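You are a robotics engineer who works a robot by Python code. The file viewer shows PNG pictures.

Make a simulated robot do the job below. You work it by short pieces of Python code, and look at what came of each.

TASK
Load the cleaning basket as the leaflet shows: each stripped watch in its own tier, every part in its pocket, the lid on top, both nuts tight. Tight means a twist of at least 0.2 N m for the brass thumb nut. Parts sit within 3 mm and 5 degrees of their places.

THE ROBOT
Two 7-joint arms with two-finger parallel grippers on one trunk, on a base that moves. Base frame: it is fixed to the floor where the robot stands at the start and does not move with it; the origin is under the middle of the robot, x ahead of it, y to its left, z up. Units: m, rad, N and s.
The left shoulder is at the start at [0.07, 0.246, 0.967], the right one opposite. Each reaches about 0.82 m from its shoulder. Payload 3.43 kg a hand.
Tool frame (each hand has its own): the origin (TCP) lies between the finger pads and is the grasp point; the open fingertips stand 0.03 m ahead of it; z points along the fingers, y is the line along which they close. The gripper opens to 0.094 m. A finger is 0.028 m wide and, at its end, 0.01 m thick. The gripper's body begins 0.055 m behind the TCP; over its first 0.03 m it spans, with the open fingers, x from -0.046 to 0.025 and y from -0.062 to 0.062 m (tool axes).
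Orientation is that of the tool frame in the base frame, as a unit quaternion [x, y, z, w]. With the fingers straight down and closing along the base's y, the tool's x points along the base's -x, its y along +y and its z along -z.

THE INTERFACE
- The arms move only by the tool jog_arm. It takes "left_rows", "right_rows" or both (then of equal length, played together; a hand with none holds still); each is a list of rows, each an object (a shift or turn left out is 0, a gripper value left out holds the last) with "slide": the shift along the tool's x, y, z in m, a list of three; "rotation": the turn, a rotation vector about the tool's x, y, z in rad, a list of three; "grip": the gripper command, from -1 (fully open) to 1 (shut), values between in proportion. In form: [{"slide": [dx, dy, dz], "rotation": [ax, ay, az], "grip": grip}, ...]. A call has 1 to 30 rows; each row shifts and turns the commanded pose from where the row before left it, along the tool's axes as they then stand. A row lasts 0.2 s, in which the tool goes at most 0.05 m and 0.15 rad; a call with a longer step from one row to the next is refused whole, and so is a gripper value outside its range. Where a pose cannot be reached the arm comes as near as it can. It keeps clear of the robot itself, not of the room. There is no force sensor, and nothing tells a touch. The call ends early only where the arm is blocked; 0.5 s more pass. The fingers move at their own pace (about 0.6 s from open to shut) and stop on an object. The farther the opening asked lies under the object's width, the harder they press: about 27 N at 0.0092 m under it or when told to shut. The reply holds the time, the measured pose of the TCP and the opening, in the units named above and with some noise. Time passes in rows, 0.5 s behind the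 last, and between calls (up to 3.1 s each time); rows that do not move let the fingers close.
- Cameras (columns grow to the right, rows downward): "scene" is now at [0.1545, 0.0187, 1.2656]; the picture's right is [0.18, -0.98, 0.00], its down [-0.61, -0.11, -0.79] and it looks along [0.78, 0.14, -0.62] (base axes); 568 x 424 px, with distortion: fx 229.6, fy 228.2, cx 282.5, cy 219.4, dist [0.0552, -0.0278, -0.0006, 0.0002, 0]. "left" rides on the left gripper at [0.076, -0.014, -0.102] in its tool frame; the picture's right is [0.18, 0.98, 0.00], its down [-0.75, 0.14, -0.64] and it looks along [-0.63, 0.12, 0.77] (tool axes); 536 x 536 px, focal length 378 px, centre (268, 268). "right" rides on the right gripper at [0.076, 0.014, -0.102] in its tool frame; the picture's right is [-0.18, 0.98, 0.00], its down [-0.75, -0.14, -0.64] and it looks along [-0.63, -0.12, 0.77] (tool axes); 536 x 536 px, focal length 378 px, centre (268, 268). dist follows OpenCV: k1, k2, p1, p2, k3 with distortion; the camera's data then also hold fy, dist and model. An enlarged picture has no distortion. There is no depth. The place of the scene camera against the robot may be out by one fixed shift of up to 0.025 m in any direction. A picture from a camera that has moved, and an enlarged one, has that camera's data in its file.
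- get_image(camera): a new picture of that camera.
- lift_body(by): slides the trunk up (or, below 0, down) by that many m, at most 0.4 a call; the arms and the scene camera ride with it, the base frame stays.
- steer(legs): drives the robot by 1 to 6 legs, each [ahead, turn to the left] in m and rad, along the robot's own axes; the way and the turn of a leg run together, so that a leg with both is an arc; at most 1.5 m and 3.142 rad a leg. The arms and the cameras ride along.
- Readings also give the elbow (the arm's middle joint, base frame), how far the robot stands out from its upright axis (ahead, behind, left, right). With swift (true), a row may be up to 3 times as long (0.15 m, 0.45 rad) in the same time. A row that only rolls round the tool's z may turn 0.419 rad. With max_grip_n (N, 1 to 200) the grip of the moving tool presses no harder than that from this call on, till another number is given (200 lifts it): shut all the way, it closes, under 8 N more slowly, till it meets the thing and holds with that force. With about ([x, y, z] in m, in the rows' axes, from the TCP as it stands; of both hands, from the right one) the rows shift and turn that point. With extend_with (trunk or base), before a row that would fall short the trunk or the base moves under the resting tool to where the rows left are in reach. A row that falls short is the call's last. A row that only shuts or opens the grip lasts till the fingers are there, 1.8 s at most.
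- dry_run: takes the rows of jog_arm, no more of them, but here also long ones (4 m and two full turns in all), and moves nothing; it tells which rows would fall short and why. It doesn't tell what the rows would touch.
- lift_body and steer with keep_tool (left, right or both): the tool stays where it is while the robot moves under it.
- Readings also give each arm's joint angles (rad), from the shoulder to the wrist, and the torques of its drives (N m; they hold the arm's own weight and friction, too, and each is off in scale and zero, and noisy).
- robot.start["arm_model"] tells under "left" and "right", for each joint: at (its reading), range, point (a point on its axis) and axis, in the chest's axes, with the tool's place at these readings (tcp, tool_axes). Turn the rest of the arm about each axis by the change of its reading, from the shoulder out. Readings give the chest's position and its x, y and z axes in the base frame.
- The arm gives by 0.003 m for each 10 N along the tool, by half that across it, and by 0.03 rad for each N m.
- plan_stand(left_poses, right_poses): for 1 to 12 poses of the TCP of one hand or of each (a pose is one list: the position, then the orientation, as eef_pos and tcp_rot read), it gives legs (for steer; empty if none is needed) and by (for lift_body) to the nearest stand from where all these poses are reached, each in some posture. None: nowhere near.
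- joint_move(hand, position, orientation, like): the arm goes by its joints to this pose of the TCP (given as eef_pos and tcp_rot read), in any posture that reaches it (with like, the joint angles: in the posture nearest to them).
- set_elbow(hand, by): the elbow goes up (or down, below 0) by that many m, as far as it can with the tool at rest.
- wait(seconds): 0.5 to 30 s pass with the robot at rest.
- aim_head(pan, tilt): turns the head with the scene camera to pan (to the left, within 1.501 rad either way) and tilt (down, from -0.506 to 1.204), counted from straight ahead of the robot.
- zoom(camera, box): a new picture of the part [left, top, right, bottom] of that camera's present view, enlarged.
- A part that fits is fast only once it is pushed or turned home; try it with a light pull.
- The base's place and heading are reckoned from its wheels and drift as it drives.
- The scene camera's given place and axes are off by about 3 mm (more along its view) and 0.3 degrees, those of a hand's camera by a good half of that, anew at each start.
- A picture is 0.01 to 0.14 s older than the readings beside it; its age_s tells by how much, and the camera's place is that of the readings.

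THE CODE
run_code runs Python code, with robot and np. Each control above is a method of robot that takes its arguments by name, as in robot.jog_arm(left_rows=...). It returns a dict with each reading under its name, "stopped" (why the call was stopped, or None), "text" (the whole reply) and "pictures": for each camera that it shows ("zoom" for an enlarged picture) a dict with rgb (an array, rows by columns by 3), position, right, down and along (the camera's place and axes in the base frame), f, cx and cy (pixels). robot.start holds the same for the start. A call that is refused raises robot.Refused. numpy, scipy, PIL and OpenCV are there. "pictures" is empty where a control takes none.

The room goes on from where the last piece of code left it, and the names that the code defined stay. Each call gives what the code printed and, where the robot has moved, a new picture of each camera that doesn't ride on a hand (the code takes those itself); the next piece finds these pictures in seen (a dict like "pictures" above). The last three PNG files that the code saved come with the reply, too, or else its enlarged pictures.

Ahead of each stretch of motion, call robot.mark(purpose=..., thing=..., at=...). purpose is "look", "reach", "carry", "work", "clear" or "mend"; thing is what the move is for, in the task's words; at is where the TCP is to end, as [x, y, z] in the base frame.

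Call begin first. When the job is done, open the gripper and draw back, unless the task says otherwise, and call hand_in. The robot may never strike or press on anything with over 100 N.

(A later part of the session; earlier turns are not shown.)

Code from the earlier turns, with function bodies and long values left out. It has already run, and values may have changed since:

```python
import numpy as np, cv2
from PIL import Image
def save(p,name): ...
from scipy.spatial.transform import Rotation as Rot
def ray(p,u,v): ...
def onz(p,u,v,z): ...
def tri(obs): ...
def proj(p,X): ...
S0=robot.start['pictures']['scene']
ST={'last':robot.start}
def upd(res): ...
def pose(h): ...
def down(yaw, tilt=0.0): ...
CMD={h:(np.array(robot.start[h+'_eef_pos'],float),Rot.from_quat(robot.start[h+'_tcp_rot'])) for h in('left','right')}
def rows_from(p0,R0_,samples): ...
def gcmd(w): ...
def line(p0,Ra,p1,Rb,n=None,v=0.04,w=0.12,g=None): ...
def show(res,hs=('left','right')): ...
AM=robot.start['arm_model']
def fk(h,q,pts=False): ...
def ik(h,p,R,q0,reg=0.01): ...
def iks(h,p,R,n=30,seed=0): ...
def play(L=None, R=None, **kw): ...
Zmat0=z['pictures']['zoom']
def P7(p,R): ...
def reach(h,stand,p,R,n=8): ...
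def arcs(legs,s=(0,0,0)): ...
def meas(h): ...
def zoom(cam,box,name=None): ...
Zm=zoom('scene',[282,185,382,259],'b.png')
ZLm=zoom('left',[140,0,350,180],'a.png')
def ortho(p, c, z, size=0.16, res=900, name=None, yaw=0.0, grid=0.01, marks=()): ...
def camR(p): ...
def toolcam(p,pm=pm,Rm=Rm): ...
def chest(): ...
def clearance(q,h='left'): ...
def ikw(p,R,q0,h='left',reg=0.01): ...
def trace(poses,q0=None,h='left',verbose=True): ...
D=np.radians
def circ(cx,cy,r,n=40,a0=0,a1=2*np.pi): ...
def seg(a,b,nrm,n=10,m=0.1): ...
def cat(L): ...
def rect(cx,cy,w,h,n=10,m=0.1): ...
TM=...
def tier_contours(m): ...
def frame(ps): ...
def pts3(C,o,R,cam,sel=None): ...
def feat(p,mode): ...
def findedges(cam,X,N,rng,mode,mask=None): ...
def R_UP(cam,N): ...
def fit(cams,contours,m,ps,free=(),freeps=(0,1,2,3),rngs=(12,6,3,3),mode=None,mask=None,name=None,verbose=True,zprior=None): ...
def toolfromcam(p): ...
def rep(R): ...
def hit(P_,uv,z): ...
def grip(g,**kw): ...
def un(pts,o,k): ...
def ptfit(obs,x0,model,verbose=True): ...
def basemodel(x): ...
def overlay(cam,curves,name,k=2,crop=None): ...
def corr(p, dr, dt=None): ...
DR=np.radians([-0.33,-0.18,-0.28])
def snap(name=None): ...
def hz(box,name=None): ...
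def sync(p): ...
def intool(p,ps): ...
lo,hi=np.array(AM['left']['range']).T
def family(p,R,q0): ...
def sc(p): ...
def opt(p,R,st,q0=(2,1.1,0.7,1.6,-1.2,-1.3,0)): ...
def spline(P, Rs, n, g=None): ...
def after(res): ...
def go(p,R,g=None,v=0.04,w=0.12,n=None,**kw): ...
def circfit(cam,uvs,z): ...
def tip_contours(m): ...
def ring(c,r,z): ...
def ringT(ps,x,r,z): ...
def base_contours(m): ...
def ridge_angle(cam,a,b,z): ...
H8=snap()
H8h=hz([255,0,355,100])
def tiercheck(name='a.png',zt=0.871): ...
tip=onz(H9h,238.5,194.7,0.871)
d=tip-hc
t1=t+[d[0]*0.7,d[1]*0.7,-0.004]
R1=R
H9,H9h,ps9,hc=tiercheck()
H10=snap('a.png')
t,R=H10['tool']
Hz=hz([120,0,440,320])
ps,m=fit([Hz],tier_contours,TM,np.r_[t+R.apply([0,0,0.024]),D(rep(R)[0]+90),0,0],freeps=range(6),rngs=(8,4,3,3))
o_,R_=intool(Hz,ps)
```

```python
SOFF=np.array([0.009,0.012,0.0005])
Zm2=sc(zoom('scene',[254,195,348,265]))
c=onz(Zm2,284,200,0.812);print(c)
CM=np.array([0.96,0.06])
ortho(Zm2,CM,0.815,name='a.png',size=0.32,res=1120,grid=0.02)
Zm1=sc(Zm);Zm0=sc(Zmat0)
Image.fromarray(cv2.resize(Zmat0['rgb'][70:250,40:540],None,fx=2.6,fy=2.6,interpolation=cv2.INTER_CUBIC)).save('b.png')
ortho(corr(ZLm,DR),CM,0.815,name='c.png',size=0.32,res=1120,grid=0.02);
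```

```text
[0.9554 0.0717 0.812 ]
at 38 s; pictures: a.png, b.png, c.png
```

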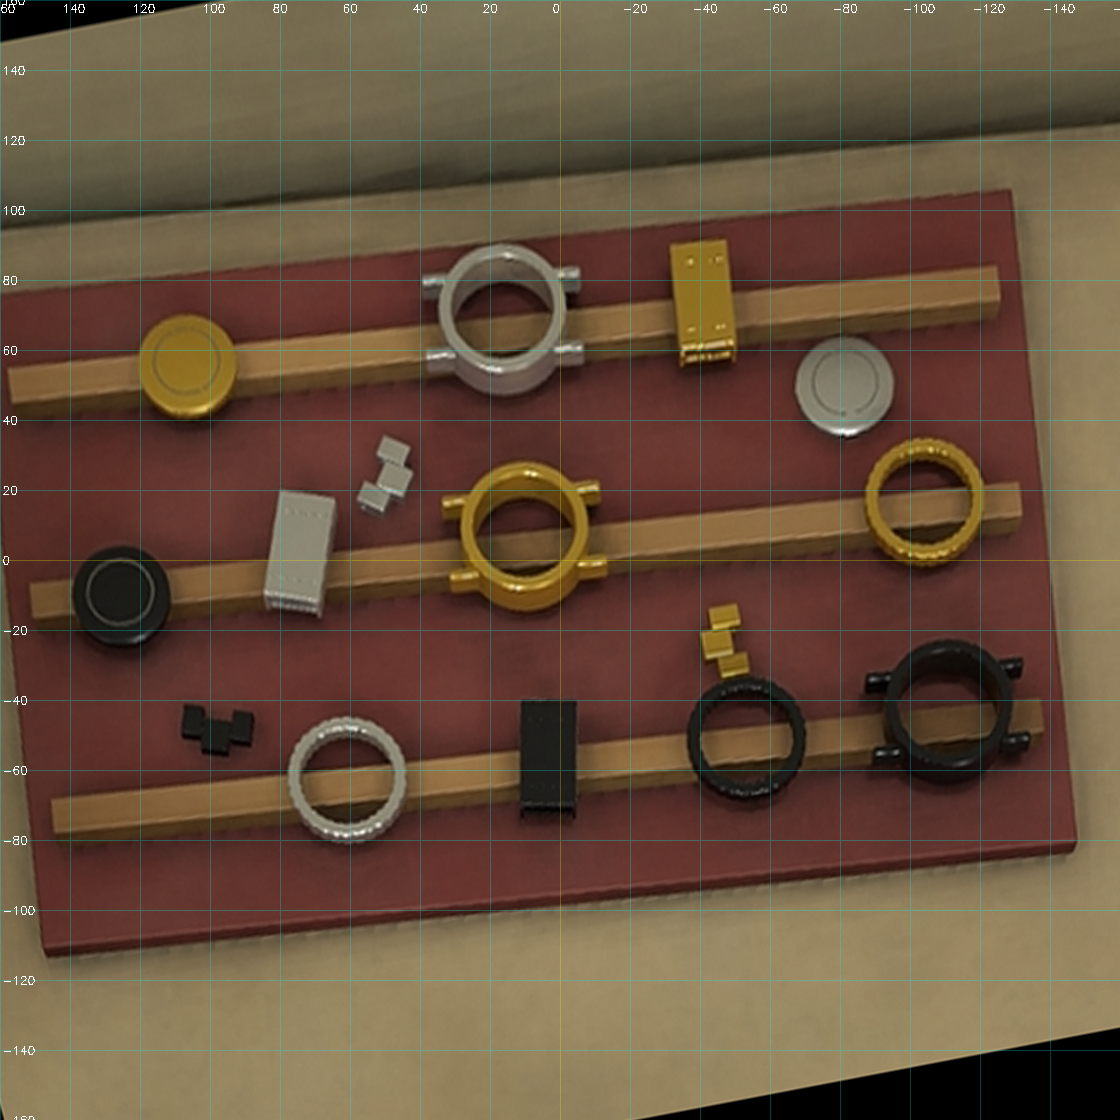

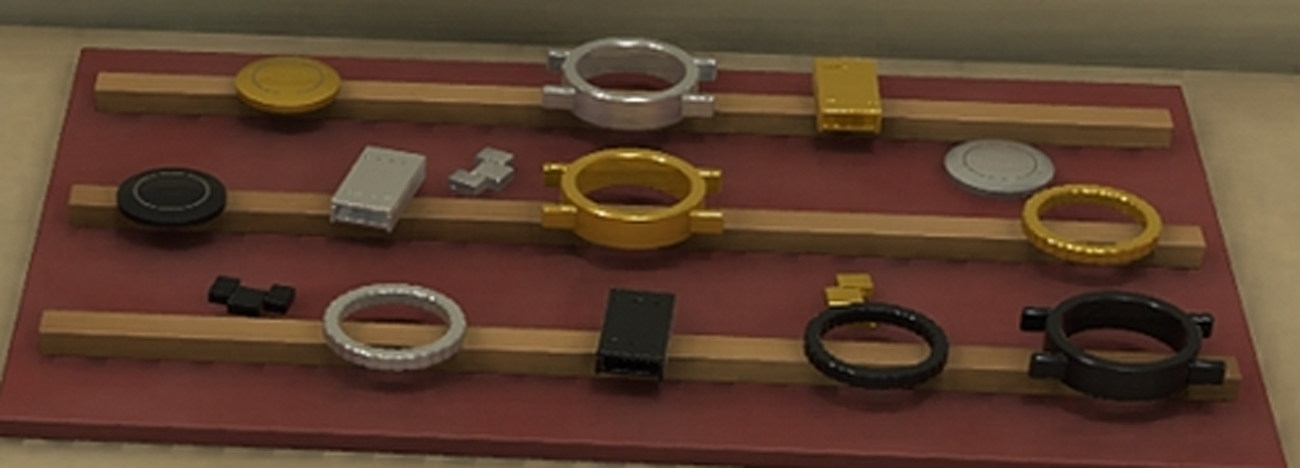

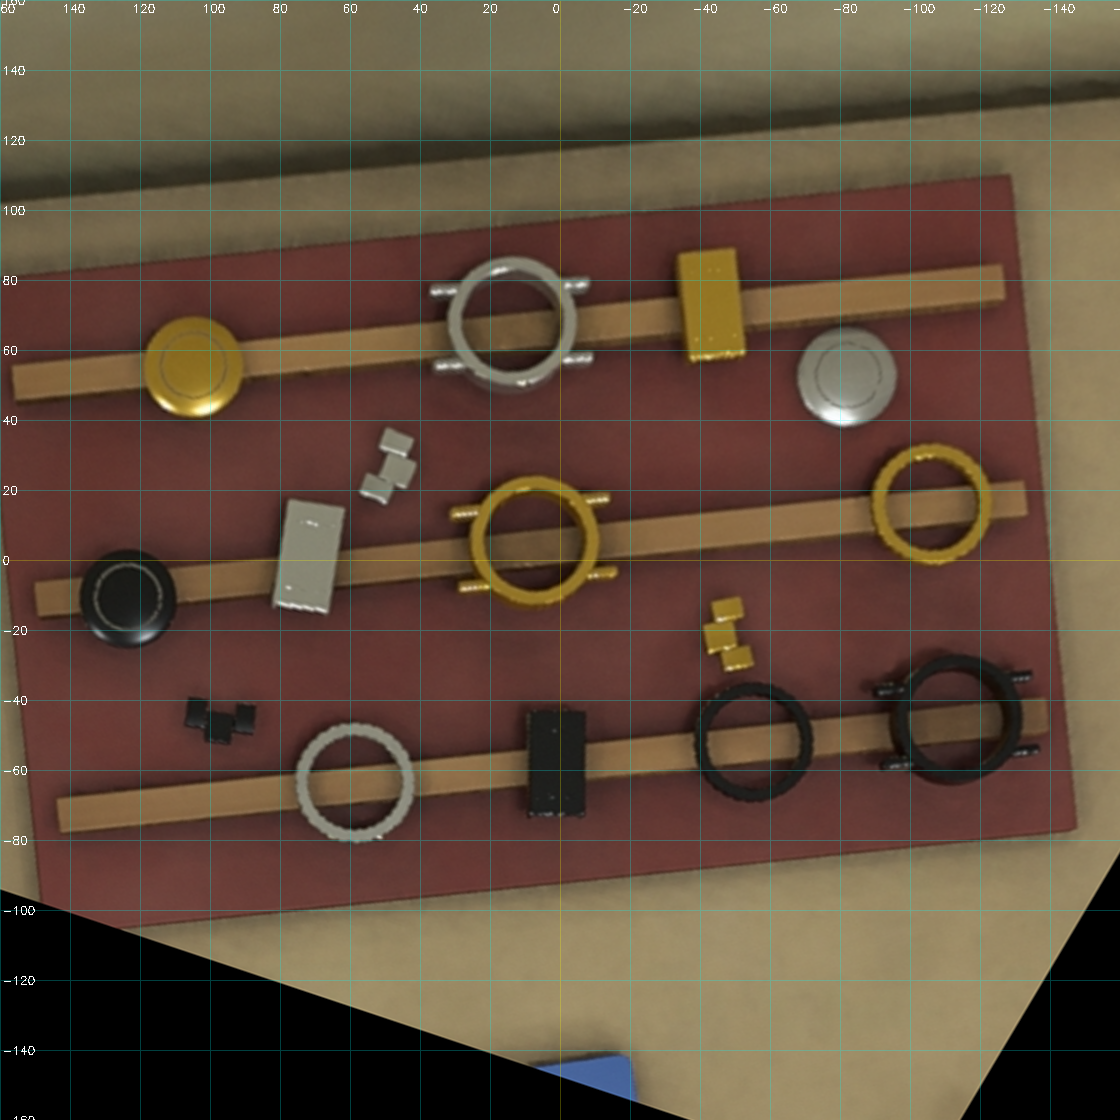

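```python
import os,glob
fs=sorted(glob.glob('*_zoom.png'));print(fs[:14])
def crop(f,box,k,name): 
    im=Image.open(f).convert('RGB').crop(box);im.resize((im.width*k,im.height*k),Image.LANCZOS).save(name)
ims=[Image.open(f).convert('RGB').resize((284,210)) for f in fs[:12]]
W=Image.new('RGB',(284*4,210*3))
for i,im in enumerate(ims): W.paste(im,(284*(i%4),210*(i//4)))
W.save('a.png')
```

```text
[]
at 38 s; pictures: a.png
```

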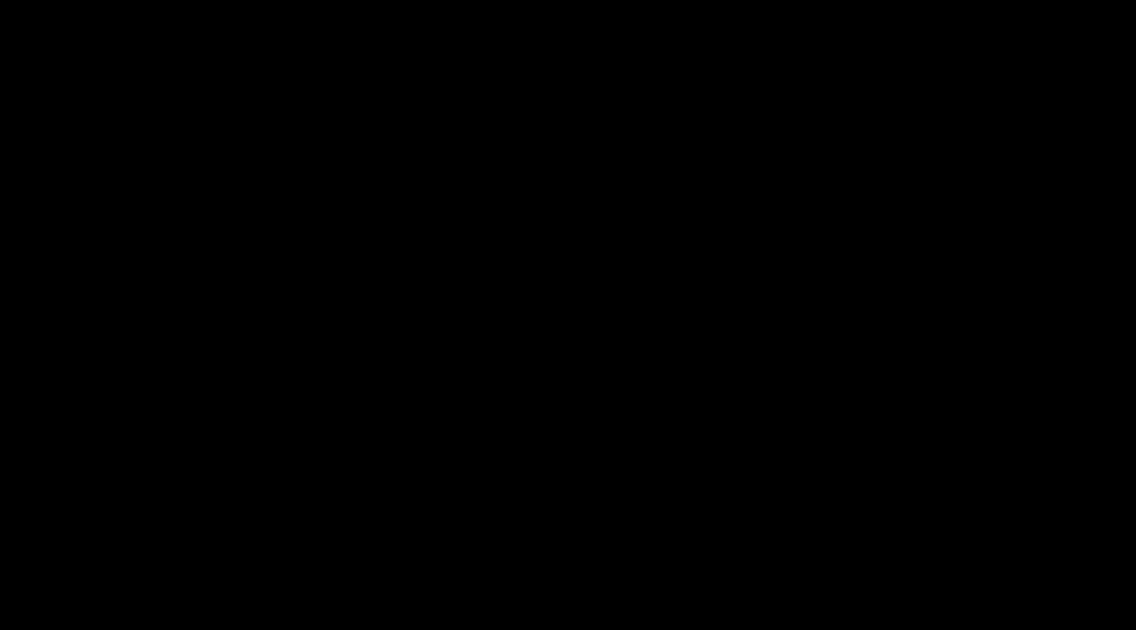

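```python
print(os.getcwd());print(sorted(os.listdir('.'))[:60])
for d_ in os.listdir('.'):
    if os.path.isdir(d_): print(d_,sorted(os.listdir(d_))[:40])
```

```text
/workdir/runs/start0
['.link', '.mark', '.new', '.shown', 'a.png', 'b.png', 'c.png', 'now.json', 'pics', 'printed.txt']
.link ['answer0', 'answer1', 'answer10', 'answer100', 'answer101', 'answer102', 'answer103', 'answer104', 'answer105', 'answer106', 'answer107', 'answer108', 'answer109', 'answer11', 'answer110', 'answer111', 'answer112', 'answer113', 'answer114', 'answer115', 'answer12', 'answer13', 'answer14', 'answer15', 'answer16', 'answer17', 'answer18', 'answer19', 'answer2', 'answer20', 'answer21', 'answer22', 'answer23', 'answer24', 'answer25', 'answer26', 'answer27', 'answer28', 'answer29', 'answer3']
.shown ['001_0.jpg', '001_0.png', '001_1.jpg', '001_1.png', '001_2.jpg', '001_2.png', '002_0.jpg', '002_0.png', '002_1.jpg', '002_1.png', '002_2.jpg', '002_2.png', '003_0.jpg', '003_0.png', '006_0.jpg', '006_0.png', '006_1.jpg', '006_1.png', '006_2.jpg', '006_2.png', '007_0.jpg', '007_0.png', '007_1.jpg', '007_1.png', '007_2.jpg', '007_2.png', '009_0.jpg', '009_0.png', '012_0.jpg', '012_0.png', '012_1.jpg', '012_1.png', '012_2.jpg', '012_2.png', '013_0.jpg', '013_0.png', '013_1.jpg', '013_1.png', '013_2.jpg', '013_2.png']
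pics ['000_left.json', '000_left.png', '000_right.json', '000_right.png', '000_scene.json', '000_scene.png', '001_scene.json', '001_scene.png', '002_zoom.json', '002_zoom.png', '003_zoom.json', '003_zoom.png', '004_left.json', '004_left.png', '005_right.json', '005_right.png', '006_zoom.json', '006_zoom.png', '007_zoom.json', '007_zoom.png', '008_zoom.json', '008_zoom.png', '010_scene.json', '010_scene.png', '014_scene.json', '014_scene.png', '016_zoom.json', '016_zoom.png', '017_zoom.json', '017_zoom.png', '018_zoom.json', '018_zoom.png', '019_scene.json', '019_scene.png', '020_scene.json', '020_scene.png', '021_zoom.json', '021_zoom.png', '022_left.json', '022_left.png']
at 38 s; pictures: none, as the robot has not moved
```

```python
def cr(f,box,k):
    im=Image.open('pics/'+f).convert('RGB').crop(box);return im.resize((im.width*k,im.height*k),Image.LANCZOS)
def side(ims,name):
    W=Image.new('RGB',(sum(i.width for i in ims),max(i.height for i in ims)));x=0
    for i in ims: W.paste(i,(x,0));x+=i.width
    W.save(name)
side([cr('007_zoom.png',(85,90,235,260),4),cr('007_zoom.png',(258,170,408,310),4)],'a.png')
side([cr('018_zoom.png',(215,100,325,210),5),cr('023_zoom.png' if os.path.exists('pics/023_zoom.png') else '021_zoom.png',(210,20,340,140),5)],'b.png')
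side([cr('017_zoom.png',(340,95,530,320),4),cr('018_zoom.png',(365,105,495,245),4)],'c.png')
```

```text
at 38 s; pictures: a.png, b.png, c.png
```

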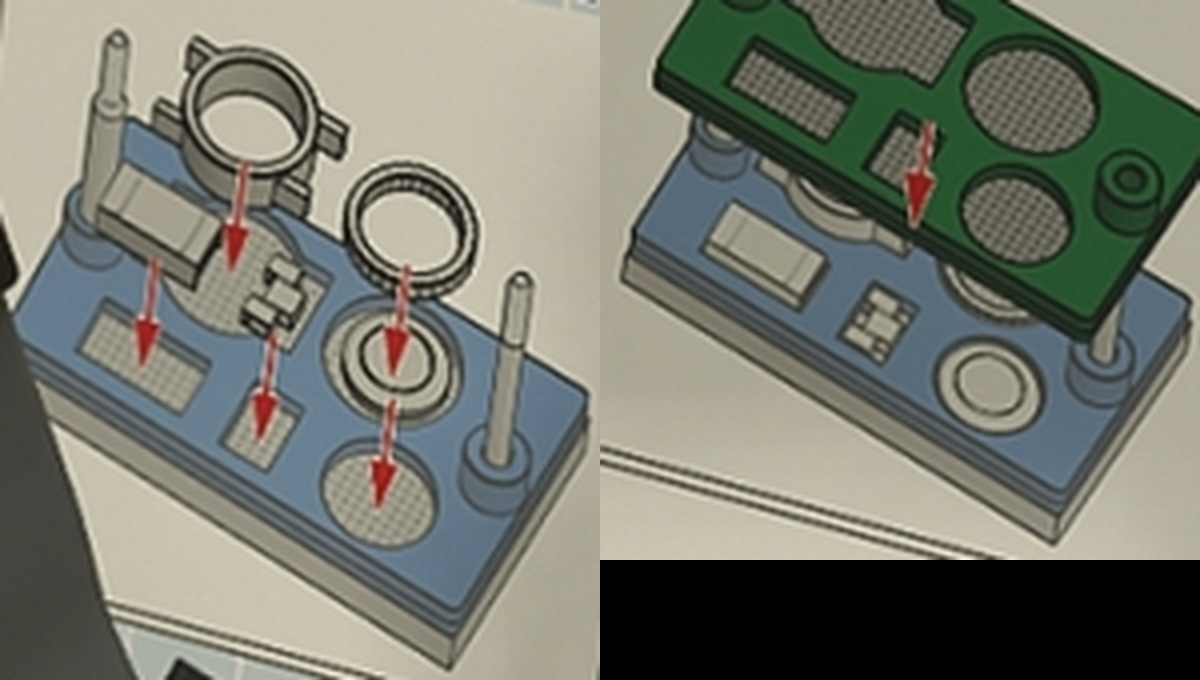

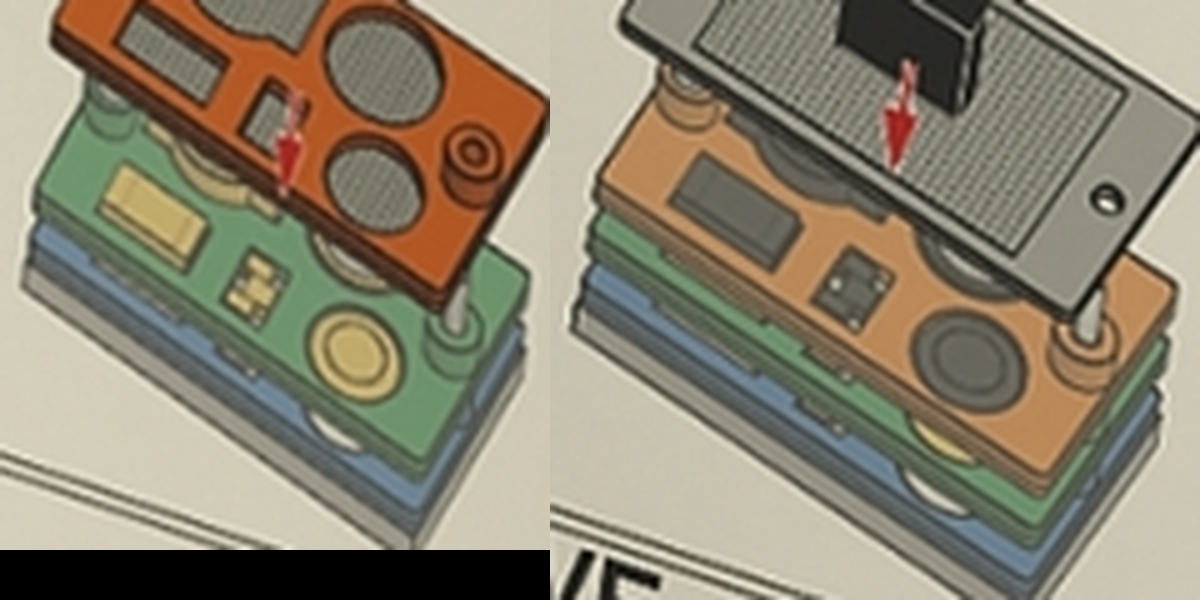

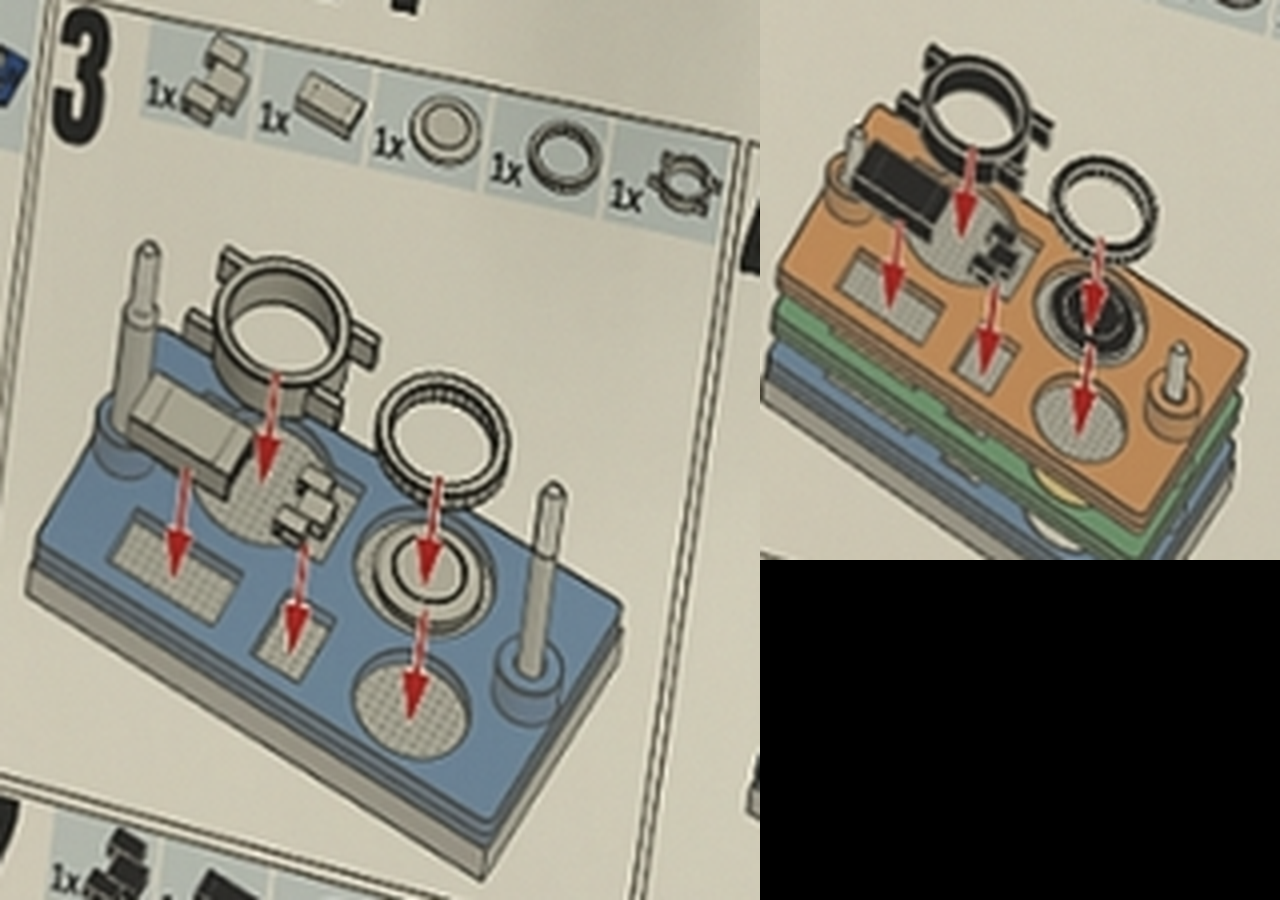

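```python
def jac(q):
    t,B,P=fk('left',q,True);J=np.zeros((6,7))
    for i in range(7):
        dq=np.zeros(7);dq[i]=1e-5;t2,B2=fk('left',q+dq);J[:3,i]=(t2-t)/1e-5;J[3:,i]=cv2.Rodrigues(B2@B.T)[0].ravel()/1e-5
    return J
def simulate(q,S,W=np.ones(7),k=0.0):
    c,Rc=chest();q=np.array(q,float);mn=9
    for p,R,_ in S:
        pp=Rc.inv().apply(p-c);RR=(Rc.inv()*R).as_matrix()
        for it in range(6):
            t,B=fk('left',q);e=np.r_[pp-t,cv2.Rodrigues(RR@B.T)[0].ravel()];J=jac(q);Jp=(J/W).T@np.linalg.inv((J/W)@J.T+1e-6*np.eye(6))
            q=q+Jp@e*(0.5 if it<2 else 1)
            if it==0: q=q-k*(np.eye(7)-Jp@J)@((q-(lo+hi)/2)/(hi-lo)**2)
        mn=min(mn,clearance(q)[0].min())
    return q,mn,clearance(q)[1]
S=spline([[0.7705,0.1038,0.922],[0.87,0.25,0.93],[0.9415,0.4165,0.914]],[down(D(-81.56)),down(D(-75.65))],13)
for k in(0,1,3): print(k,simulate([1.998,1.536,0.653,2.248,-1.482,-1.401,0.401],S,k=k))
print('real [2.138,1.92,0.801,1.372,-1.25,-1.567,-0.656]')
S=line(np.array([0.942,0.415,0.913]),down(D(-75.65)),np.array([0.942,0.416,0.842]),down(D(-75.65)),n=16)
for k in(0,1,3): print(k,simulate([-0.04,1.873,2.271,1.368,-0.668,-0.963,-1.005],S,k=k))
print('real [0.037,1.635,2.255,1.22,-0.871,-0.955,-0.969]')
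tR=np.array(robot.start['right_eef_pos']);S0c=sc(S0)
for nm,uv,zz in(('railL',(215,525),0.055),('railR',(852,555),0.055),('fingL',(130,425),0.065),('railtopR',(925,425),0.075),('railtopL',(235,400),0.075)):
    u=un([uv],(310,0),4)[0];o_,d_=ray(S0c,*u);print(nm,o_+d_*((tR[0]-0.025)-o_[0])/d_[0]-tR)
for nm,uv in(('purL',(222,330)),('purR',(1018,200))):
    u=un([uv],(310,0),4)[0];o_,d_=ray(S0c,*u);print(nm,[ (o_+d_*((tR[0]+k)-o_[0])/d_[0]-tR) for k in(-0.02,0.02)])
```

```text
0 (array([ 22.5744, -16.2345, -26.7884, -19.9478,   2.3509, -29.384 ,   0.059 ]), np.float64(0.0028217282689839817), array([0.6814, 0.203 , 1.0324]))
1 (array([ 173.4195,  -16.8206, -173.7563,  -12.5155,  160.3534,  -17.2728,  -38.9962]), np.float64(0.07684772770176365), array([0.6987, 0.3799, 1.1596]))
3 (array([ -47.3211,  167.3054, -134.6629,  -41.4221,  -46.491 , -217.1351,   50.9799]), np.float64(0.01428924577987748), array([0.3107, 0.0649, 1.071 ]))
real [2.138,1.92,0.801,1.372,-1.25,-1.567,-0.656]
0 (array([ 0.342 ,  1.075 ,  2.8707,  0.611 , -1.3464, -2.0508, -0.7024]), np.float64(0.04832626445666659), array([0.7074, 0.3485, 1.1284]))
1 (array([-0.8825, -3.6539, 24.2898,  2.7131, -4.9709, 31.0162,  0.5445]), np.float64(0.041473516752184664), array([0.7196, 0.1763, 1.4376]))
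3 (array([-179.183 , -172.9657,  123.5783,   96.7588, -154.9155,   50.4351,  -58.7415]), np.float64(0.005136836770364909), array([0.473 , 0.2457, 0.9688]))
real [0.037,1.635,2.255,1.22,-0.871,-0.955,-0.969]
railL [-0.025   0.0501  0.062 ]
railR [-0.025  -0.0436  0.0617]
fingL [-0.025   0.0665  0.0769]
railtopR [-0.025  -0.0429  0.0804]
railtopL [-0.025   0.0512  0.0808]
purL [array([-0.02  ,  0.0546,  0.0894]), array([0.02  , 0.0498, 0.0843])]
purR [array([-0.02  , -0.0432,  0.1079]), array([ 0.02  , -0.0707,  0.1071])]
at 38 s; pictures: none, as the robot has not moved
```

```python
def rv(M): return Rot.from_matrix(M).as_rotvec()
def jac(q):
    m=AM['left'];R=np.eye(3);t,B,P=fk('left',q,True);J=np.zeros((6,7))
    for i in range(7):
        a_=np.array(m['axis'][i]);a_=a_/np.linalg.norm(a_);w=R@a_;J[:3,i]=np.cross(w,t-P[i]);J[3:,i]=w
        R=R@Rot.from_rotvec(a_*(q[i]-m['at'][i])).as_matrix()
    return J
def simulate(q,S,W=np.ones(7),k=0.0):
    c,Rc=chest();q=np.array(q,float);mn=9
    for p,R,_ in S:
        pp=Rc.inv().apply(p-c);RR=(Rc.inv()*R).as_matrix()
        for it in range(6):
            t,B=fk('left',q);e=np.r_[pp-t,rv(RR@B.T)];J=jac(q);Jp=(J/W).T@np.linalg.inv((J/W)@J.T+1e-5*np.eye(6))
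            q=q+Jp@e*(0.5 if it<2 else 1)
            if it==0: q=q-k*(np.eye(7)-Jp@J)@((q-(lo+hi)/2)/(hi-lo)**2)
        mn=min(mn,clearance(q)[0].min())
    return q.round(3),round(mn,3),clearance(q)[1].round(3)
S=spline([[0.7705,0.1038,0.922],[0.87,0.25,0.93],[0.9415,0.4165,0.914]],[down(D(-81.56)),down(D(-75.65))],13)
for k in(0,0.3,1,3): print(k,simulate([1.998,1.536,0.653,2.248,-1.482,-1.401,0.401],S,k=k))
print('real [2.138,1.92,0.801,1.372,-1.25,-1.567,-0.656]')
S=line(np.array([0.942,0.415,0.913]),down(D(-75.65)),np.array([0.942,0.416,0.842]),down(D(-75.65)),n=16)
for k in(0,0.3,1,3): print(k,simulate([-0.04,1.873,2.271,1.368,-0.668,-0.963,-1.005],S,k=k))
print('real [0.037,1.635,2.255,1.22,-0.871,-0.955,-0.969]')
```

```text
0 (array([ 2.162,  1.934,  0.79 ,  1.372, -1.263, -1.574, -0.657]), np.float64(0.09), array([0.619, 0.451, 1.191]))
0.3 (array([ 1.974,  1.877,  0.877,  1.372, -1.202, -1.481, -0.685]), np.float64(0.1), array([0.626, 0.452, 1.212]))
1 (array([ 1.687,  1.822,  1.048,  1.372, -1.126, -1.375, -0.724]), np.float64(0.111), array([0.634, 0.451, 1.235]))
3 (array([ 1.378,  1.79 ,  1.262,  1.372, -1.058, -1.29 , -0.762]), np.float64(0.12), array([0.642, 0.447, 1.253]))
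real [2.138,1.92,0.801,1.372,-1.25,-1.567,-0.656]
0 (array([-0.084,  1.638,  2.364,  1.216, -0.854, -0.949, -0.976]), np.float64(0.126), array([0.688, 0.413, 1.252]))
0.3 (array([ 0.228,  1.623,  2.083,  1.216, -0.888, -0.971, -0.958]), np.float64(0.122), array([0.685, 0.416, 1.248]))
1 (array([ 0.726,  1.616,  1.618,  1.216, -0.924, -0.995, -0.939]), np.float64(0.118), array([0.681, 0.419, 1.244]))
3 (array([ 1.251,  1.621,  1.126,  1.217, -0.958, -1.02 , -0.921]), np.float64(0.114), array([0.678, 0.421, 1.239]))
real [0.037,1.635,2.255,1.22,-0.871,-0.955,-0.969]
at 38 s; pictures: none, as the robot has not moved
```

```python
from scipy.interpolate import PchipInterpolator
def flow(P,R1,g=None,v=0.042,w=0.135,rspan=(0,1),gat=0.0,start=None,g0=None):
    # smooth path from the commanded pose through P; turn within rspan of the way; grip g from share gat on
    p0,Ra=CMD['left'] if start is None else start
    P=np.array([p0]+list(P),float);d=np.r_[0,np.cumsum(np.linalg.norm(np.diff(P,axis=0),axis=1))];f=PchipInterpolator(d/d[-1],P)
    if isinstance(R1,tuple):
        ang=R1[1];rvv=None;Rend=R1[0]
    else: Rend=R1;ang=None
    if ang is None: ang=(Rend*Ra.inv()).as_rotvec()[2]
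    Rrest=(Rot.from_euler('z',ang)*Ra).inv()*Rend;rr=Rrest.as_rotvec()
    u=np.linspace(0,1,401);X=f(u);k=np.clip((u-rspan[0])/(rspan[1]-rspan[0]),0,1);k=0.6*k+0.4*(3*k*k-2*k**3)
    cost=np.maximum(np.linalg.norm(np.diff(X,axis=0),axis=1)/v,np.abs(np.diff(k))*(abs(ang)+np.linalg.norm(rr))/w);T=np.r_[0,np.cumsum(cost)]
    n=int(np.ceil(T[-1]))+2;sp=np.ones(n);sp[0]=0.45;sp[-1]=0.25
    if n>3: sp[-2]=0.6;sp[1]=0.85
    tt=np.cumsum(sp)/sp.sum()*T[-1];uu=np.interp(tt,T,u);kk=np.interp(uu,u,k)
    return [(f(a_),Rot.from_euler('z',ang*b_)*Ra*Rot.from_rotvec(rr*b_),g if a_>=gat else g0) for a_,b_ in zip(uu,kk)]
def check(S):
    q,mn,el=simulate(ST['last']['left_joint angles'],S);print('sim q',q,'min clear',mn,'elbow',el,'rows',len(S))
    rows=rows_from(*CMD['left'],S)
    if len(rows)>30: rows=rows_from(*CMD['left'],S[1::2]+[S[-1]])
    tx=robot.dry_run(left_rows=rows)['text'];print(tx);return mn>0.085 and tx.startswith('every')
robot.mark(purpose='clear',thing='blue tier',at=[0.9417,0.4172,0.8437])
sync(H10);p0,R0_=CMD['left']
S=flow([p0+[0,0,0.035],p0+[0,-0.012,0.068],[0.97,0.26,0.912],[0.985,0.125,0.885],[0.987,0.109,0.866]],down(D(-23)),g=gcmd(0.046),rspan=(0.2,0.95),gat=0.3)
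ok=check(S)
if ok:
    grip(gcmd(0.088))
    Hr=snap();Hrz=hz([120,0,440,320]);psT,m=fit([Hrz],tier_contours,TM,ps,freeps=range(6),rngs=(8,4,3,3));print(intool(Hrz,psT)[0])
    robot.mark(purpose='reach',thing='silver link',at=[0.987,0.109,0.838])
    after(play(S))
    H=snap('a.png');print(H['tool'][0],rep(H['tool'][1]))
    Hz=hz([190,110,350,270],'b.png')
    zoom('scene',[168,185,262,255],'c.png')
```

```text
sim q [ 0.502  0.932  2.607  1.265 -1.566 -1.768  0.854] min clear 0.049 elbow [0.719 0.305 1.106] rows 12
every row is in reach
at 38 s; pictures: scene
```

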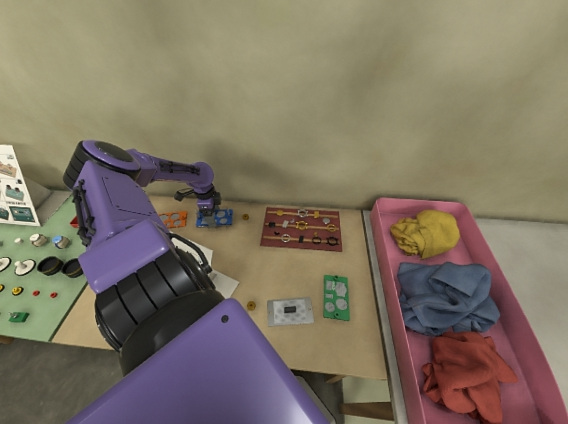

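```python
def selfmotion(q,sgn,n=140,h=0.06):
    q=np.array(q,float);t0,B0=fk('left',q);prev=None;out=[]
    for i in range(n):
        J=jac(q);v=np.linalg.svd(J)[2][-1]
        if prev is None: v=v*np.sign(v[0])*sgn
        elif v@prev<0: v=-v
        prev=v;q=q+h*v
        for it in range(2):
            t,B=fk('left',q);q=q+np.linalg.pinv(jac(q))@np.r_[t0-t,rv(B0@B.T)]
        if np.any(q<lo) or np.any(q>hi): break
        out.append(q.copy())
    return out
pb=np.array([0.9417,0.41,0.915]);Rb=down(D(-75.7))
trips=[([0.987,0.109,0.838],-23),([1.012,-0.021,0.838],-10),([0.897,0.118,0.845],-85),([1.028,0.074,0.848],-85),([0.939,0.012,0.838],-168),([0.915,-0.053,0.848],-85)]
def cyc(q):
    mn=9;lim=9
    for p,y in trips:
        p=np.array(p);S=flow([[0.96,0.26,0.915],p+[0,0,0.04],p],down(D(y)),start=(pb,Rb));q,m1,el=simulate(q,S);lim=min(lim,(q-lo).min(),(hi-q).min())
        S=flow([p+[0,0,0.04],[0.96,0.26,0.915],pb,pb-[0,0,0.068],pb],Rb,start=(p,down(D(y))),rspan=(0.1,0.6));q,m2,el=simulate(q,S);mn=min(mn,m1,m2);lim=min(lim,(q-lo).min(),(hi-q).min())
    return q,mn,lim
qa,_,_=simulate(ST['last']['left_joint angles'],line(*CMD['left'],pb,Rb,n=5))
qb=ikw(pb,Rb,[2.1,1.0,-0.2,1.3,0,-0.7,-1.4])[0]
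for nm,q0 in(('now',qa),('other',qb)):
    fam=selfmotion(q0,-1)[::-1]+selfmotion(q0,1)
    for q in fam[::max(1,len(fam)//12)]:
        d,el=clearance(q)
        if d.min()>0.1:
            qe,mn,lim=cyc(q);print(nm,q.round(2),el.round(2),'->',qe.round(2),'clear',mn,'lim %.2f'%lim)
```

```text
now [-1.14  2.49  2.28  1.39  1.08 -0.91 -2.01] [0.77 0.22 1.33] -> [-1.14  2.49  2.28  1.39  1.07 -0.91 -2.01] clear 0.191 lim -0.81
now [-0.95  2.35  2.37  1.39  0.65 -0.79 -1.83] [0.76 0.27 1.35] -> [-0.94  2.35  2.37  1.39  0.65 -0.79 -1.83] clear 0.191 lim -0.68
now [-0.76  2.22  2.42  1.39  0.23 -0.74 -1.6 ] [0.74 0.31 1.36] -> [-0.74  2.21  2.42  1.39  0.19 -0.74 -1.58] clear 0.184 lim -0.67
now [-0.55  2.09  2.43  1.39 -0.17 -0.77 -1.34] [0.72 0.35 1.35] -> [-0.48  2.05  2.43  1.39 -0.27 -0.79 -1.27] clear 0.166 lim -0.91
now [-0.27  1.95  2.38  1.39 -0.52 -0.87 -1.1 ] [0.7  0.39 1.34] -> [-0.17  1.92  2.34  1.39 -0.59 -0.91 -1.05] clear 0.14 lim -1.16
now [ 0.16  1.84  2.16  1.39 -0.77 -1.01 -0.93] [0.68 0.42 1.31] -> [-0.76  1.12  3.86  1.39 -1.35 -1.72 -0.6 ] clear 0.027 lim -1.30
now [ 0.57  1.79  1.88  1.39 -0.9  -1.12 -0.84] [0.66 0.43 1.29] -> [ 0.35  1.81  2.03  1.39 -0.84 -1.07 -0.88] clear 0.065 lim 0.33
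now [ 0.99  1.78  1.56  1.39 -0.99 -1.21 -0.79] [0.65 0.44 1.27] -> [ 0.91  1.78  1.62  1.39 -0.98 -1.19 -0.79] clear 0.11 lim 0.67
now [ 1.41  1.79  1.25  1.39 -1.07 -1.3  -0.74] [0.64 0.45 1.25] -> [ 1.43  1.79  1.23  1.39 -1.08 -1.31 -0.74] clear 0.115 lim 0.67
now [ 1.83  1.84  0.96  1.39 -1.17 -1.43 -0.69] [0.63 0.45 1.22] -> [ 1.98  1.88  0.88  1.39 -1.21 -1.48 -0.66] clear 0.098 lim 0.67
other [ 0.96  0.28 -1.59  1.39  2.85 -2.01 -1.63] [0.73 0.15 1.1 ] -> [ 0.96  0.28 -1.58  1.39  2.84 -2.   -1.64] clear 0.099 lim -0.15
other [ 1.1   0.28 -1.48  1.39  2.61 -1.86 -1.77] [0.75 0.14 1.13] -> [ 1.11  0.28 -1.47  1.39  2.6  -1.85 -1.78] clear 0.12 lim -0.18
other [ 1.25  0.3  -1.37  1.39  2.37 -1.7  -1.89] [0.76 0.13 1.16] -> [ 1.26  0.3  -1.36  1.39  2.36 -1.69 -1.9 ] clear 0.139 lim -0.17
other [ 1.4   0.34 -1.25  1.39  2.14 -1.53 -1.98] [0.77 0.14 1.2 ] -> [ 1.41  0.34 -1.24  1.39  2.12 -1.52 -1.99] clear 0.158 lim -0.13
other [ 1.55  0.4  -1.14  1.39  1.9  -1.37 -2.05] [0.78 0.15 1.24] -> [ 1.57  0.4  -1.13  1.39  1.87 -1.35 -2.06] clear 0.175 lim -0.07
other [ 1.7   0.47 -1.04  1.39  1.65 -1.2  -2.08] [0.78 0.17 1.27] -> [ 1.72  0.48 -1.03  1.39  1.62 -1.18 -2.08] clear 0.189 lim 0.00
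other [ 1.85  0.55 -0.95  1.39  1.38 -1.05 -2.07] [0.78 0.19 1.3 ] -> [ 1.86  0.56 -0.94  1.39  1.37 -1.04 -2.07] clear 0.191 lim 0.08
other [ 1.99  0.64 -0.87  1.39  1.11 -0.92 -2.02] [0.77 0.22 1.33] -> [ 1.99  0.64 -0.87  1.39  1.1  -0.92 -2.02] clear 0.191 lim 0.16
other [ 2.12  0.73 -0.81  1.39  0.82 -0.83 -1.91] [0.77 0.25 1.34] -> [ 2.12  0.73 -0.81  1.39  0.82 -0.83 -1.92] clear 0.191 lim 0.24
other [ 2.25  0.82 -0.76  1.39  0.54 -0.77 -1.78] [0.76 0.28 1.35] -> [ 2.25  0.82 -0.76  1.39  0.53 -0.77 -1.77] clear 0.191 lim 0.33
other [ 2.37  0.91 -0.73  1.39  0.26 -0.74 -1.62] [0.74 0.31 1.36] -> [ 2.38  0.92 -0.72  1.39  0.22 -0.74 -1.6 ] clear 0.185 lim 0.44
other [ 2.53  1.01 -0.71  1.39 -0.06 -0.76 -1.41] [0.73 0.34 1.35] -> [ 2.57  1.04 -0.71  1.39 -0.14 -0.77 -1.36] clear 0.173 lim 0.40
other [ 2.69  1.1  -0.72  1.39 -0.31 -0.8  -1.24] [0.71 0.37 1.35] -> [ 2.77  1.14 -0.74  1.39 -0.41 -0.83 -1.18] clear 0.155 lim 0.20
other [ 2.89  1.19 -0.77  1.39 -0.53 -0.88 -1.09] [0.7  0.39 1.33] -> [ 2.99  1.23 -0.82  1.39 -0.61 -0.92 -1.04] clear 0.139 lim -0.03
at 38 s; pictures: none, as the robot has not moved
```

```python
def jpath(qa,qb,verbose=True):
    c,Rc=chest();T=[];mn=9
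    for s in np.linspace(0,1,21):
        q=qa+(qb-qa)*s;t,B=fk('left',q);t=Rc.apply(t)+c;B=Rc.as_matrix()@B;tip=t+0.03*B[:,2];d,el=clearance(q);mn=min(mn,d.min());T.append(np.r_[tip,np.degrees(np.arccos(-B[2,2])),d.min(),el])
    T=np.array(T)
    if verbose: print(T[::2].round(3))
    return T
A_=np.array([0.925,0.39,0.93]);Bp=np.array([0.96,0.11,0.93])
S=flow([p0+[0,0,0.035],p0+[0,-0.005,0.065],A_],Rb)
qa,mn,el=simulate(ST['last']['left_joint angles'],S);print(qa,mn,el)
qo=np.array([2.25,0.82,-0.76,1.39,0.54,-0.77,-1.78])
qB,_,_=simulate(qo,flow([Bp],down(D(-23)),start=(pb,Rb)));print(qB)
T=jpath(qa,qB)
qB2,_,_=simulate([2.45,0.96,-0.72,1.39,0.1,-0.75,-1.5],flow([Bp],down(D(-23)),start=(pb,Rb)));print(qB2)
T=jpath(qa,qB2)
```

```text
[ 0.067  1.951  2.196  1.534 -0.736 -0.932 -0.903] 0.136 [0.673 0.409 1.341]
[ 2.042  0.1   -0.535  1.527  0.918 -0.808 -0.458]
code50:5: RuntimeWarning: invalid value encountered in arccos
  q=qa+(qb-qa)*s;t,B=fk('left',q);t=Rc.apply(t)+c;B=Rc.as_matrix()@B;tip=t+0.03*B[:,2];d,el=clearance(q);mn=min(mn,d.min());T.append(np.r_[tip,np.degrees(np.arccos(-B[2,2])),d.min(),el])
[[ 0.925  0.39   0.9    0.05   0.177  0.673  0.409  1.341]
 [ 0.85   0.337  0.817 16.608  0.111  0.673  0.424  1.286]
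 [ 0.779  0.254  0.76  31.722  0.065  0.683  0.417  1.232]
 [ 0.713  0.168  0.732 44.127  0.049  0.7    0.391  1.189]
 [ 0.658  0.099  0.723 52.687  0.056  0.723  0.35   1.162]
 [ 0.619  0.059  0.723 56.487  0.081  0.747  0.299  1.154]
 [ 0.61   0.047  0.722 54.986  0.113  0.767  0.244  1.167]
 [ 0.641  0.057  0.723 48.123  0.156  0.779  0.19   1.199]
 [ 0.717  0.076  0.739 36.259  0.2    0.779  0.141  1.245]
 [ 0.831  0.095  0.791 19.998  0.224  0.764  0.099  1.302]
 [ 0.96   0.11   0.9      nan  0.251  0.732  0.068  1.362]]
[ 2.115  0.243 -0.4    1.527  0.571 -0.722 -0.285]
[[ 0.925  0.39   0.9    0.05   0.177  0.673  0.409  1.341]
 [ 0.862  0.341  0.825 14.558  0.117  0.672  0.424  1.29 ]
 [ 0.803  0.264  0.77  27.885  0.074  0.681  0.419  1.24 ]
 [ 0.75   0.181  0.739 38.886  0.06   0.698  0.396  1.2  ]
 [ 0.703  0.109  0.728 46.518  0.065  0.721  0.36   1.175]
 [ 0.671  0.061  0.727 49.933  0.088  0.746  0.314  1.168]
 [ 0.662  0.041  0.728 48.627  0.121  0.767  0.264  1.181]
 [ 0.687  0.043  0.734 42.539  0.161  0.781  0.215  1.212]
 [ 0.75   0.059  0.752 32.011  0.204  0.784  0.17   1.259]
 [ 0.848  0.083  0.802 17.621  0.231  0.771  0.133  1.315]
 [ 0.96   0.11   0.9    0.03   0.251  0.743  0.106  1.376]]
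at 38 s; pictures: none, as the robot has not moved
```

```python
def uphill(q):
    best=None
    for sg in(1,-1):
        fam=selfmotion(q,sg,n=120);zs=[clearance(x)[1][2] for x in fam]
        if len(zs)>1 and zs[0]>clearance(q)[1][2]:
            i=next((i for i in range(len(zs)-1) if zs[i+1]<zs[i]),len(zs)-1);best=(fam[i].round(2),round(zs[i],3),round(min(clearance(x)[0].min() for x in fam[:i+1]),3),i)
    return best
for M in([0.955,0.33,0.912],[0.962,0.29,0.912],[0.968,0.26,0.912],[0.975,0.22,0.912],[0.97,0.18,0.93],[0.95,0.15,0.96]):
    S=flow([p0+[0,0,0.035],p0+[0,-0.012,0.066],M],down(D(-55)),rspan=(0.3,1))
    q,mn,el=simulate(ST['last']['left_joint angles'],S);print(M,q,mn,el,uphill(q))
```

```text
[0.955, 0.33, 0.912] [-0.086  1.778  2.531  1.468 -0.935 -1.079 -0.286] 0.136 [0.692 0.406 1.296] None
[0.962, 0.29, 0.912] [-0.103  1.659  2.706  1.482 -1.076 -1.23  -0.106] 0.138 [0.694 0.408 1.266] None
[0.968, 0.26, 0.912] [-0.029  1.498  2.806  1.477 -1.205 -1.424  0.033] 0.137 [0.692 0.407 1.223] None
[0.975, 0.22, 0.912] [ 0.158  1.316  2.791  1.46  -1.317 -1.629  0.166] 0.103 [0.696 0.391 1.178] None
[0.97, 0.18, 0.93] [ 0.22   1.203  2.856  1.514 -1.355 -1.819  0.32 ] 0.083 [0.699 0.376 1.152] None
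[0.95, 0.15, 0.96] [-0.73   2.002  3.314  1.639 -0.921 -1.143  0.173] 0.139 [0.737 0.338 1.329] None
at 38 s; pictures: none, as the robot has not moved
```

```python
grip(gcmd(0.088))
Hr=snap();Hrz=hz([120,0,440,320]);psT,m=fit([Hrz],tier_contours,TM,ps,freeps=range(6),rngs=(8,4,3,3));print(intool(Hrz,psT)[0])
robot.mark(purpose='clear',thing='blue tier',at=[0.9417,0.41,0.915])
after(play(flow([p0+[0,0,0.04],pb],Rb)))
Hr=snap('a.png');Hrz=hz([170,0,430,260]);psT,m=fit([Hrz],tier_contours,TM,psT,freeps=range(6),rngs=(8,4,3,3))
res=upd(robot.set_elbow(hand='left',by=-0.062));after(res)
S=flow([[0.97,0.26,0.912],[0.985,0.125,0.89],[0.987,0.109,0.866]],down(D(-23)),g=gcmd(0.046),rspan=(0.05,0.95),gat=0.1)
ok=check(S);print(uphill(simulate(ST['last']['left_joint angles'],S)[0]))
```

```text
t 39.4 stopped None
left [0.9431, 0.4162, 0.8403] ypr [-75.78   0.23   0.11] w 0.0875 q [0.037, 1.632, 2.255, 1.218, -0.873, -0.955, -0.969]
fit pos [0.9415 0.4158 0.8191] ang [14.4   0.18  0.04] n 299 med 0.31 inl 0.83 {}
[ 0.0003 -0.0007  0.0215]
t 40.7 stopped None
left [0.9413, 0.409, 0.9112] ypr [-75.78   0.23   0.11] w 0.0875 q [0.096, 1.845, 2.197, 1.395, -0.759, -0.988, -0.935]
 torq [4.81, 19.35, 6.79, -5.42, 0.07, -0.12, 0.01] elbow [0.6798, 0.4167, 1.3092] leaflet clear [0.25 0.24 0.19 0.17 0.22 0.19]
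fit pos [0.9407 0.4158 0.8194] ang [14.31  0.26  0.26] n 314 med 0.24 inl 0.96 {}
t 42.9 stopped None
left [0.9415, 0.4093, 0.9111] ypr [-75.78   0.23   0.11] w 0.0875 q [1.388, 1.789, 1.257, 1.393, -1.075, -1.29, -0.737]
 torq [3.84, 4.0, 8.66, -1.68, 0.0, -0.11, 0.01] elbow [0.6427, 0.4461, 1.2505] leaflet clear [0.24 0.2  0.14 0.13 0.22 0.19]
sim q [ 1.343  1.126  1.295  1.28  -1.173 -1.273  0.77 ] min clear 0.136 elbow [0.763 0.304 1.212] rows 11
every row is in reach
(array([ 1.92,  0.45, -0.16,  1.28,  0.19, -0.7 , -0.05]), np.float64(1.315), np.float64(0.159), 42)
at 43 s; pictures: scene, a.png
```

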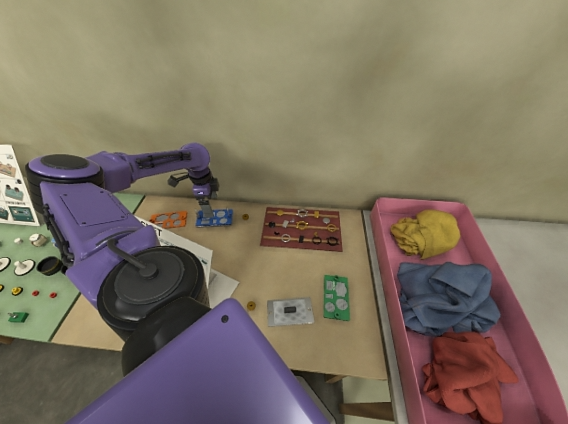

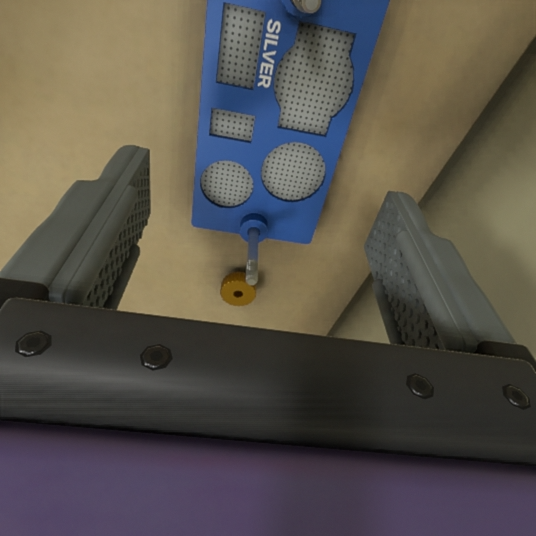

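```python
robot.mark(purpose='reach',thing='silver link',at=[0.987,0.109,0.838])
after(play(S))
q=np.array(ST['last']['left_joint angles']);pl_=CMD['left']
for sg in(1,-1):
    fam=selfmotion(q,sg,n=60)
    if clearance(fam[3])[1][2]>clearance(q)[1][2]: break
for qq in [q]+fam[4::6]:
    q2,m1,el=simulate(qq,flow([pl_[0]+[0,0,0.03],[0.96,0.26,0.915],pb],Rb,start=pl_));q3,m2,el=simulate(q2,line(pb,Rb,pb-[0,0,0.066],Rb,n=4))
    print(qq.round(2),clearance(qq)[1].round(3),'-> base',q2.round(2),q3.round(2),m2)
H=snap('a.png');print(H['tool'][0],rep(H['tool'][1]))
Hz=hz([190,110,350,270],'b.png')
```

```text
t 45.7 stopped None
left [0.9881, 0.1069, 0.8641] ypr [-22.73  -0.05  -0.22] w 0.0464 q [1.391, 1.105, 1.22, 1.26, -1.14, -1.243, 0.754]
 torq [11.19, 2.02, 8.71, -1.59, 0.09, 0.01, -0.02] elbow [0.7634, 0.2962, 1.2173] leaflet clear [0.21 0.16 0.17 0.2  0.35 0.29]
[ 1.39  1.1   1.22  1.26 -1.14 -1.24  0.75] [0.766 0.299 1.216] -> base [ 1.48  1.81  1.2   1.4  -1.09 -1.32 -0.72] [ 1.43  1.66  1.01  1.26 -1.02 -1.06 -0.86] 0.113
[ 1.54  1.07  0.99  1.26 -1.06 -1.16  0.72] [0.771 0.29  1.233] -> base [ 1.74  1.84  1.03  1.4  -1.15 -1.4  -0.69] [ 1.7   1.68  0.78  1.26 -1.06 -1.1  -0.84] 0.107
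[ 1.7   1.    0.73  1.26 -0.93 -1.06  0.65] [0.777 0.274 1.253] -> base [ 2.06  1.91  0.84  1.4  -1.24 -1.53 -0.65] [ 2.14  1.78  0.49  1.26 -1.18 -1.22 -0.79] 0.087
[ 1.81  0.91  0.49  1.26 -0.77 -0.94  0.56] [0.781 0.253 1.274] -> base [ 2.38  2.03  0.74  1.4  -1.35 -1.73 -0.6 ] [ 2.53  2.03  0.46  1.26 -1.43 -1.52 -0.72] 0.038
[ 1.88  0.79  0.28  1.26 -0.57 -0.84  0.43] [0.783 0.227 1.291] -> base [ 3.1   1.25 -0.88  1.4  -0.67 -0.94 -1.  ] [ 3.05  1.46 -0.79  1.27 -0.84 -0.93 -0.96] 0.135
[ 1.91  0.67  0.11  1.26 -0.33 -0.77  0.28] [0.783 0.199 1.303] -> base [ 2.98  1.21 -0.82  1.4  -0.59 -0.9  -1.05] [ 2.88  1.44 -0.66  1.27 -0.79 -0.9  -0.99] 0.139
[ 1.92  0.56 -0.03  1.26 -0.07 -0.72  0.12] [0.781 0.171 1.31 ] -> base [ 2.83  1.16 -0.76  1.4  -0.46 -0.85 -1.14] [ 2.63  1.38 -0.5   1.27 -0.67 -0.84 -1.06] 0.148
[ 1.91  0.45 -0.16  1.26  0.2  -0.71 -0.05] [0.777 0.144 1.312] -> base [ 2.68  1.08 -0.73  1.4  -0.28 -0.79 -1.27] [ 2.39  1.25 -0.44  1.27 -0.42 -0.74 -1.23] 0.164
[ 1.88  0.35 -0.28  1.26  0.48 -0.73 -0.2 ] [0.771 0.118 1.309] -> base [ 2.52  0.99 -0.72  1.4  -0.01 -0.74 -1.45] [ 2.23  1.13 -0.46  1.27 -0.09 -0.68 -1.43] 0.177
[ 1.84  0.24 -0.41  1.26  0.76 -0.78 -0.34] [0.763 0.091 1.302] -> base [ 2.35  0.89 -0.74  1.4   0.32 -0.74 -1.66] [ 2.09  1.   -0.51  1.27  0.28 -0.67 -1.66] 0.186
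[ 1.78  0.13 -0.55  1.26  1.04 -0.85 -0.44] [0.753 0.065 1.29 ] -> base [ 2.17  0.76 -0.8   1.4   0.74 -0.8  -1.88] [ 1.94  0.86 -0.6   1.27  0.73 -0.73 -1.9 ] 0.194
[0.9873 0.1065 0.8645] [-22.6   -0.05  -0.29]
at 46 s; pictures: scene, a.png, b.png
```

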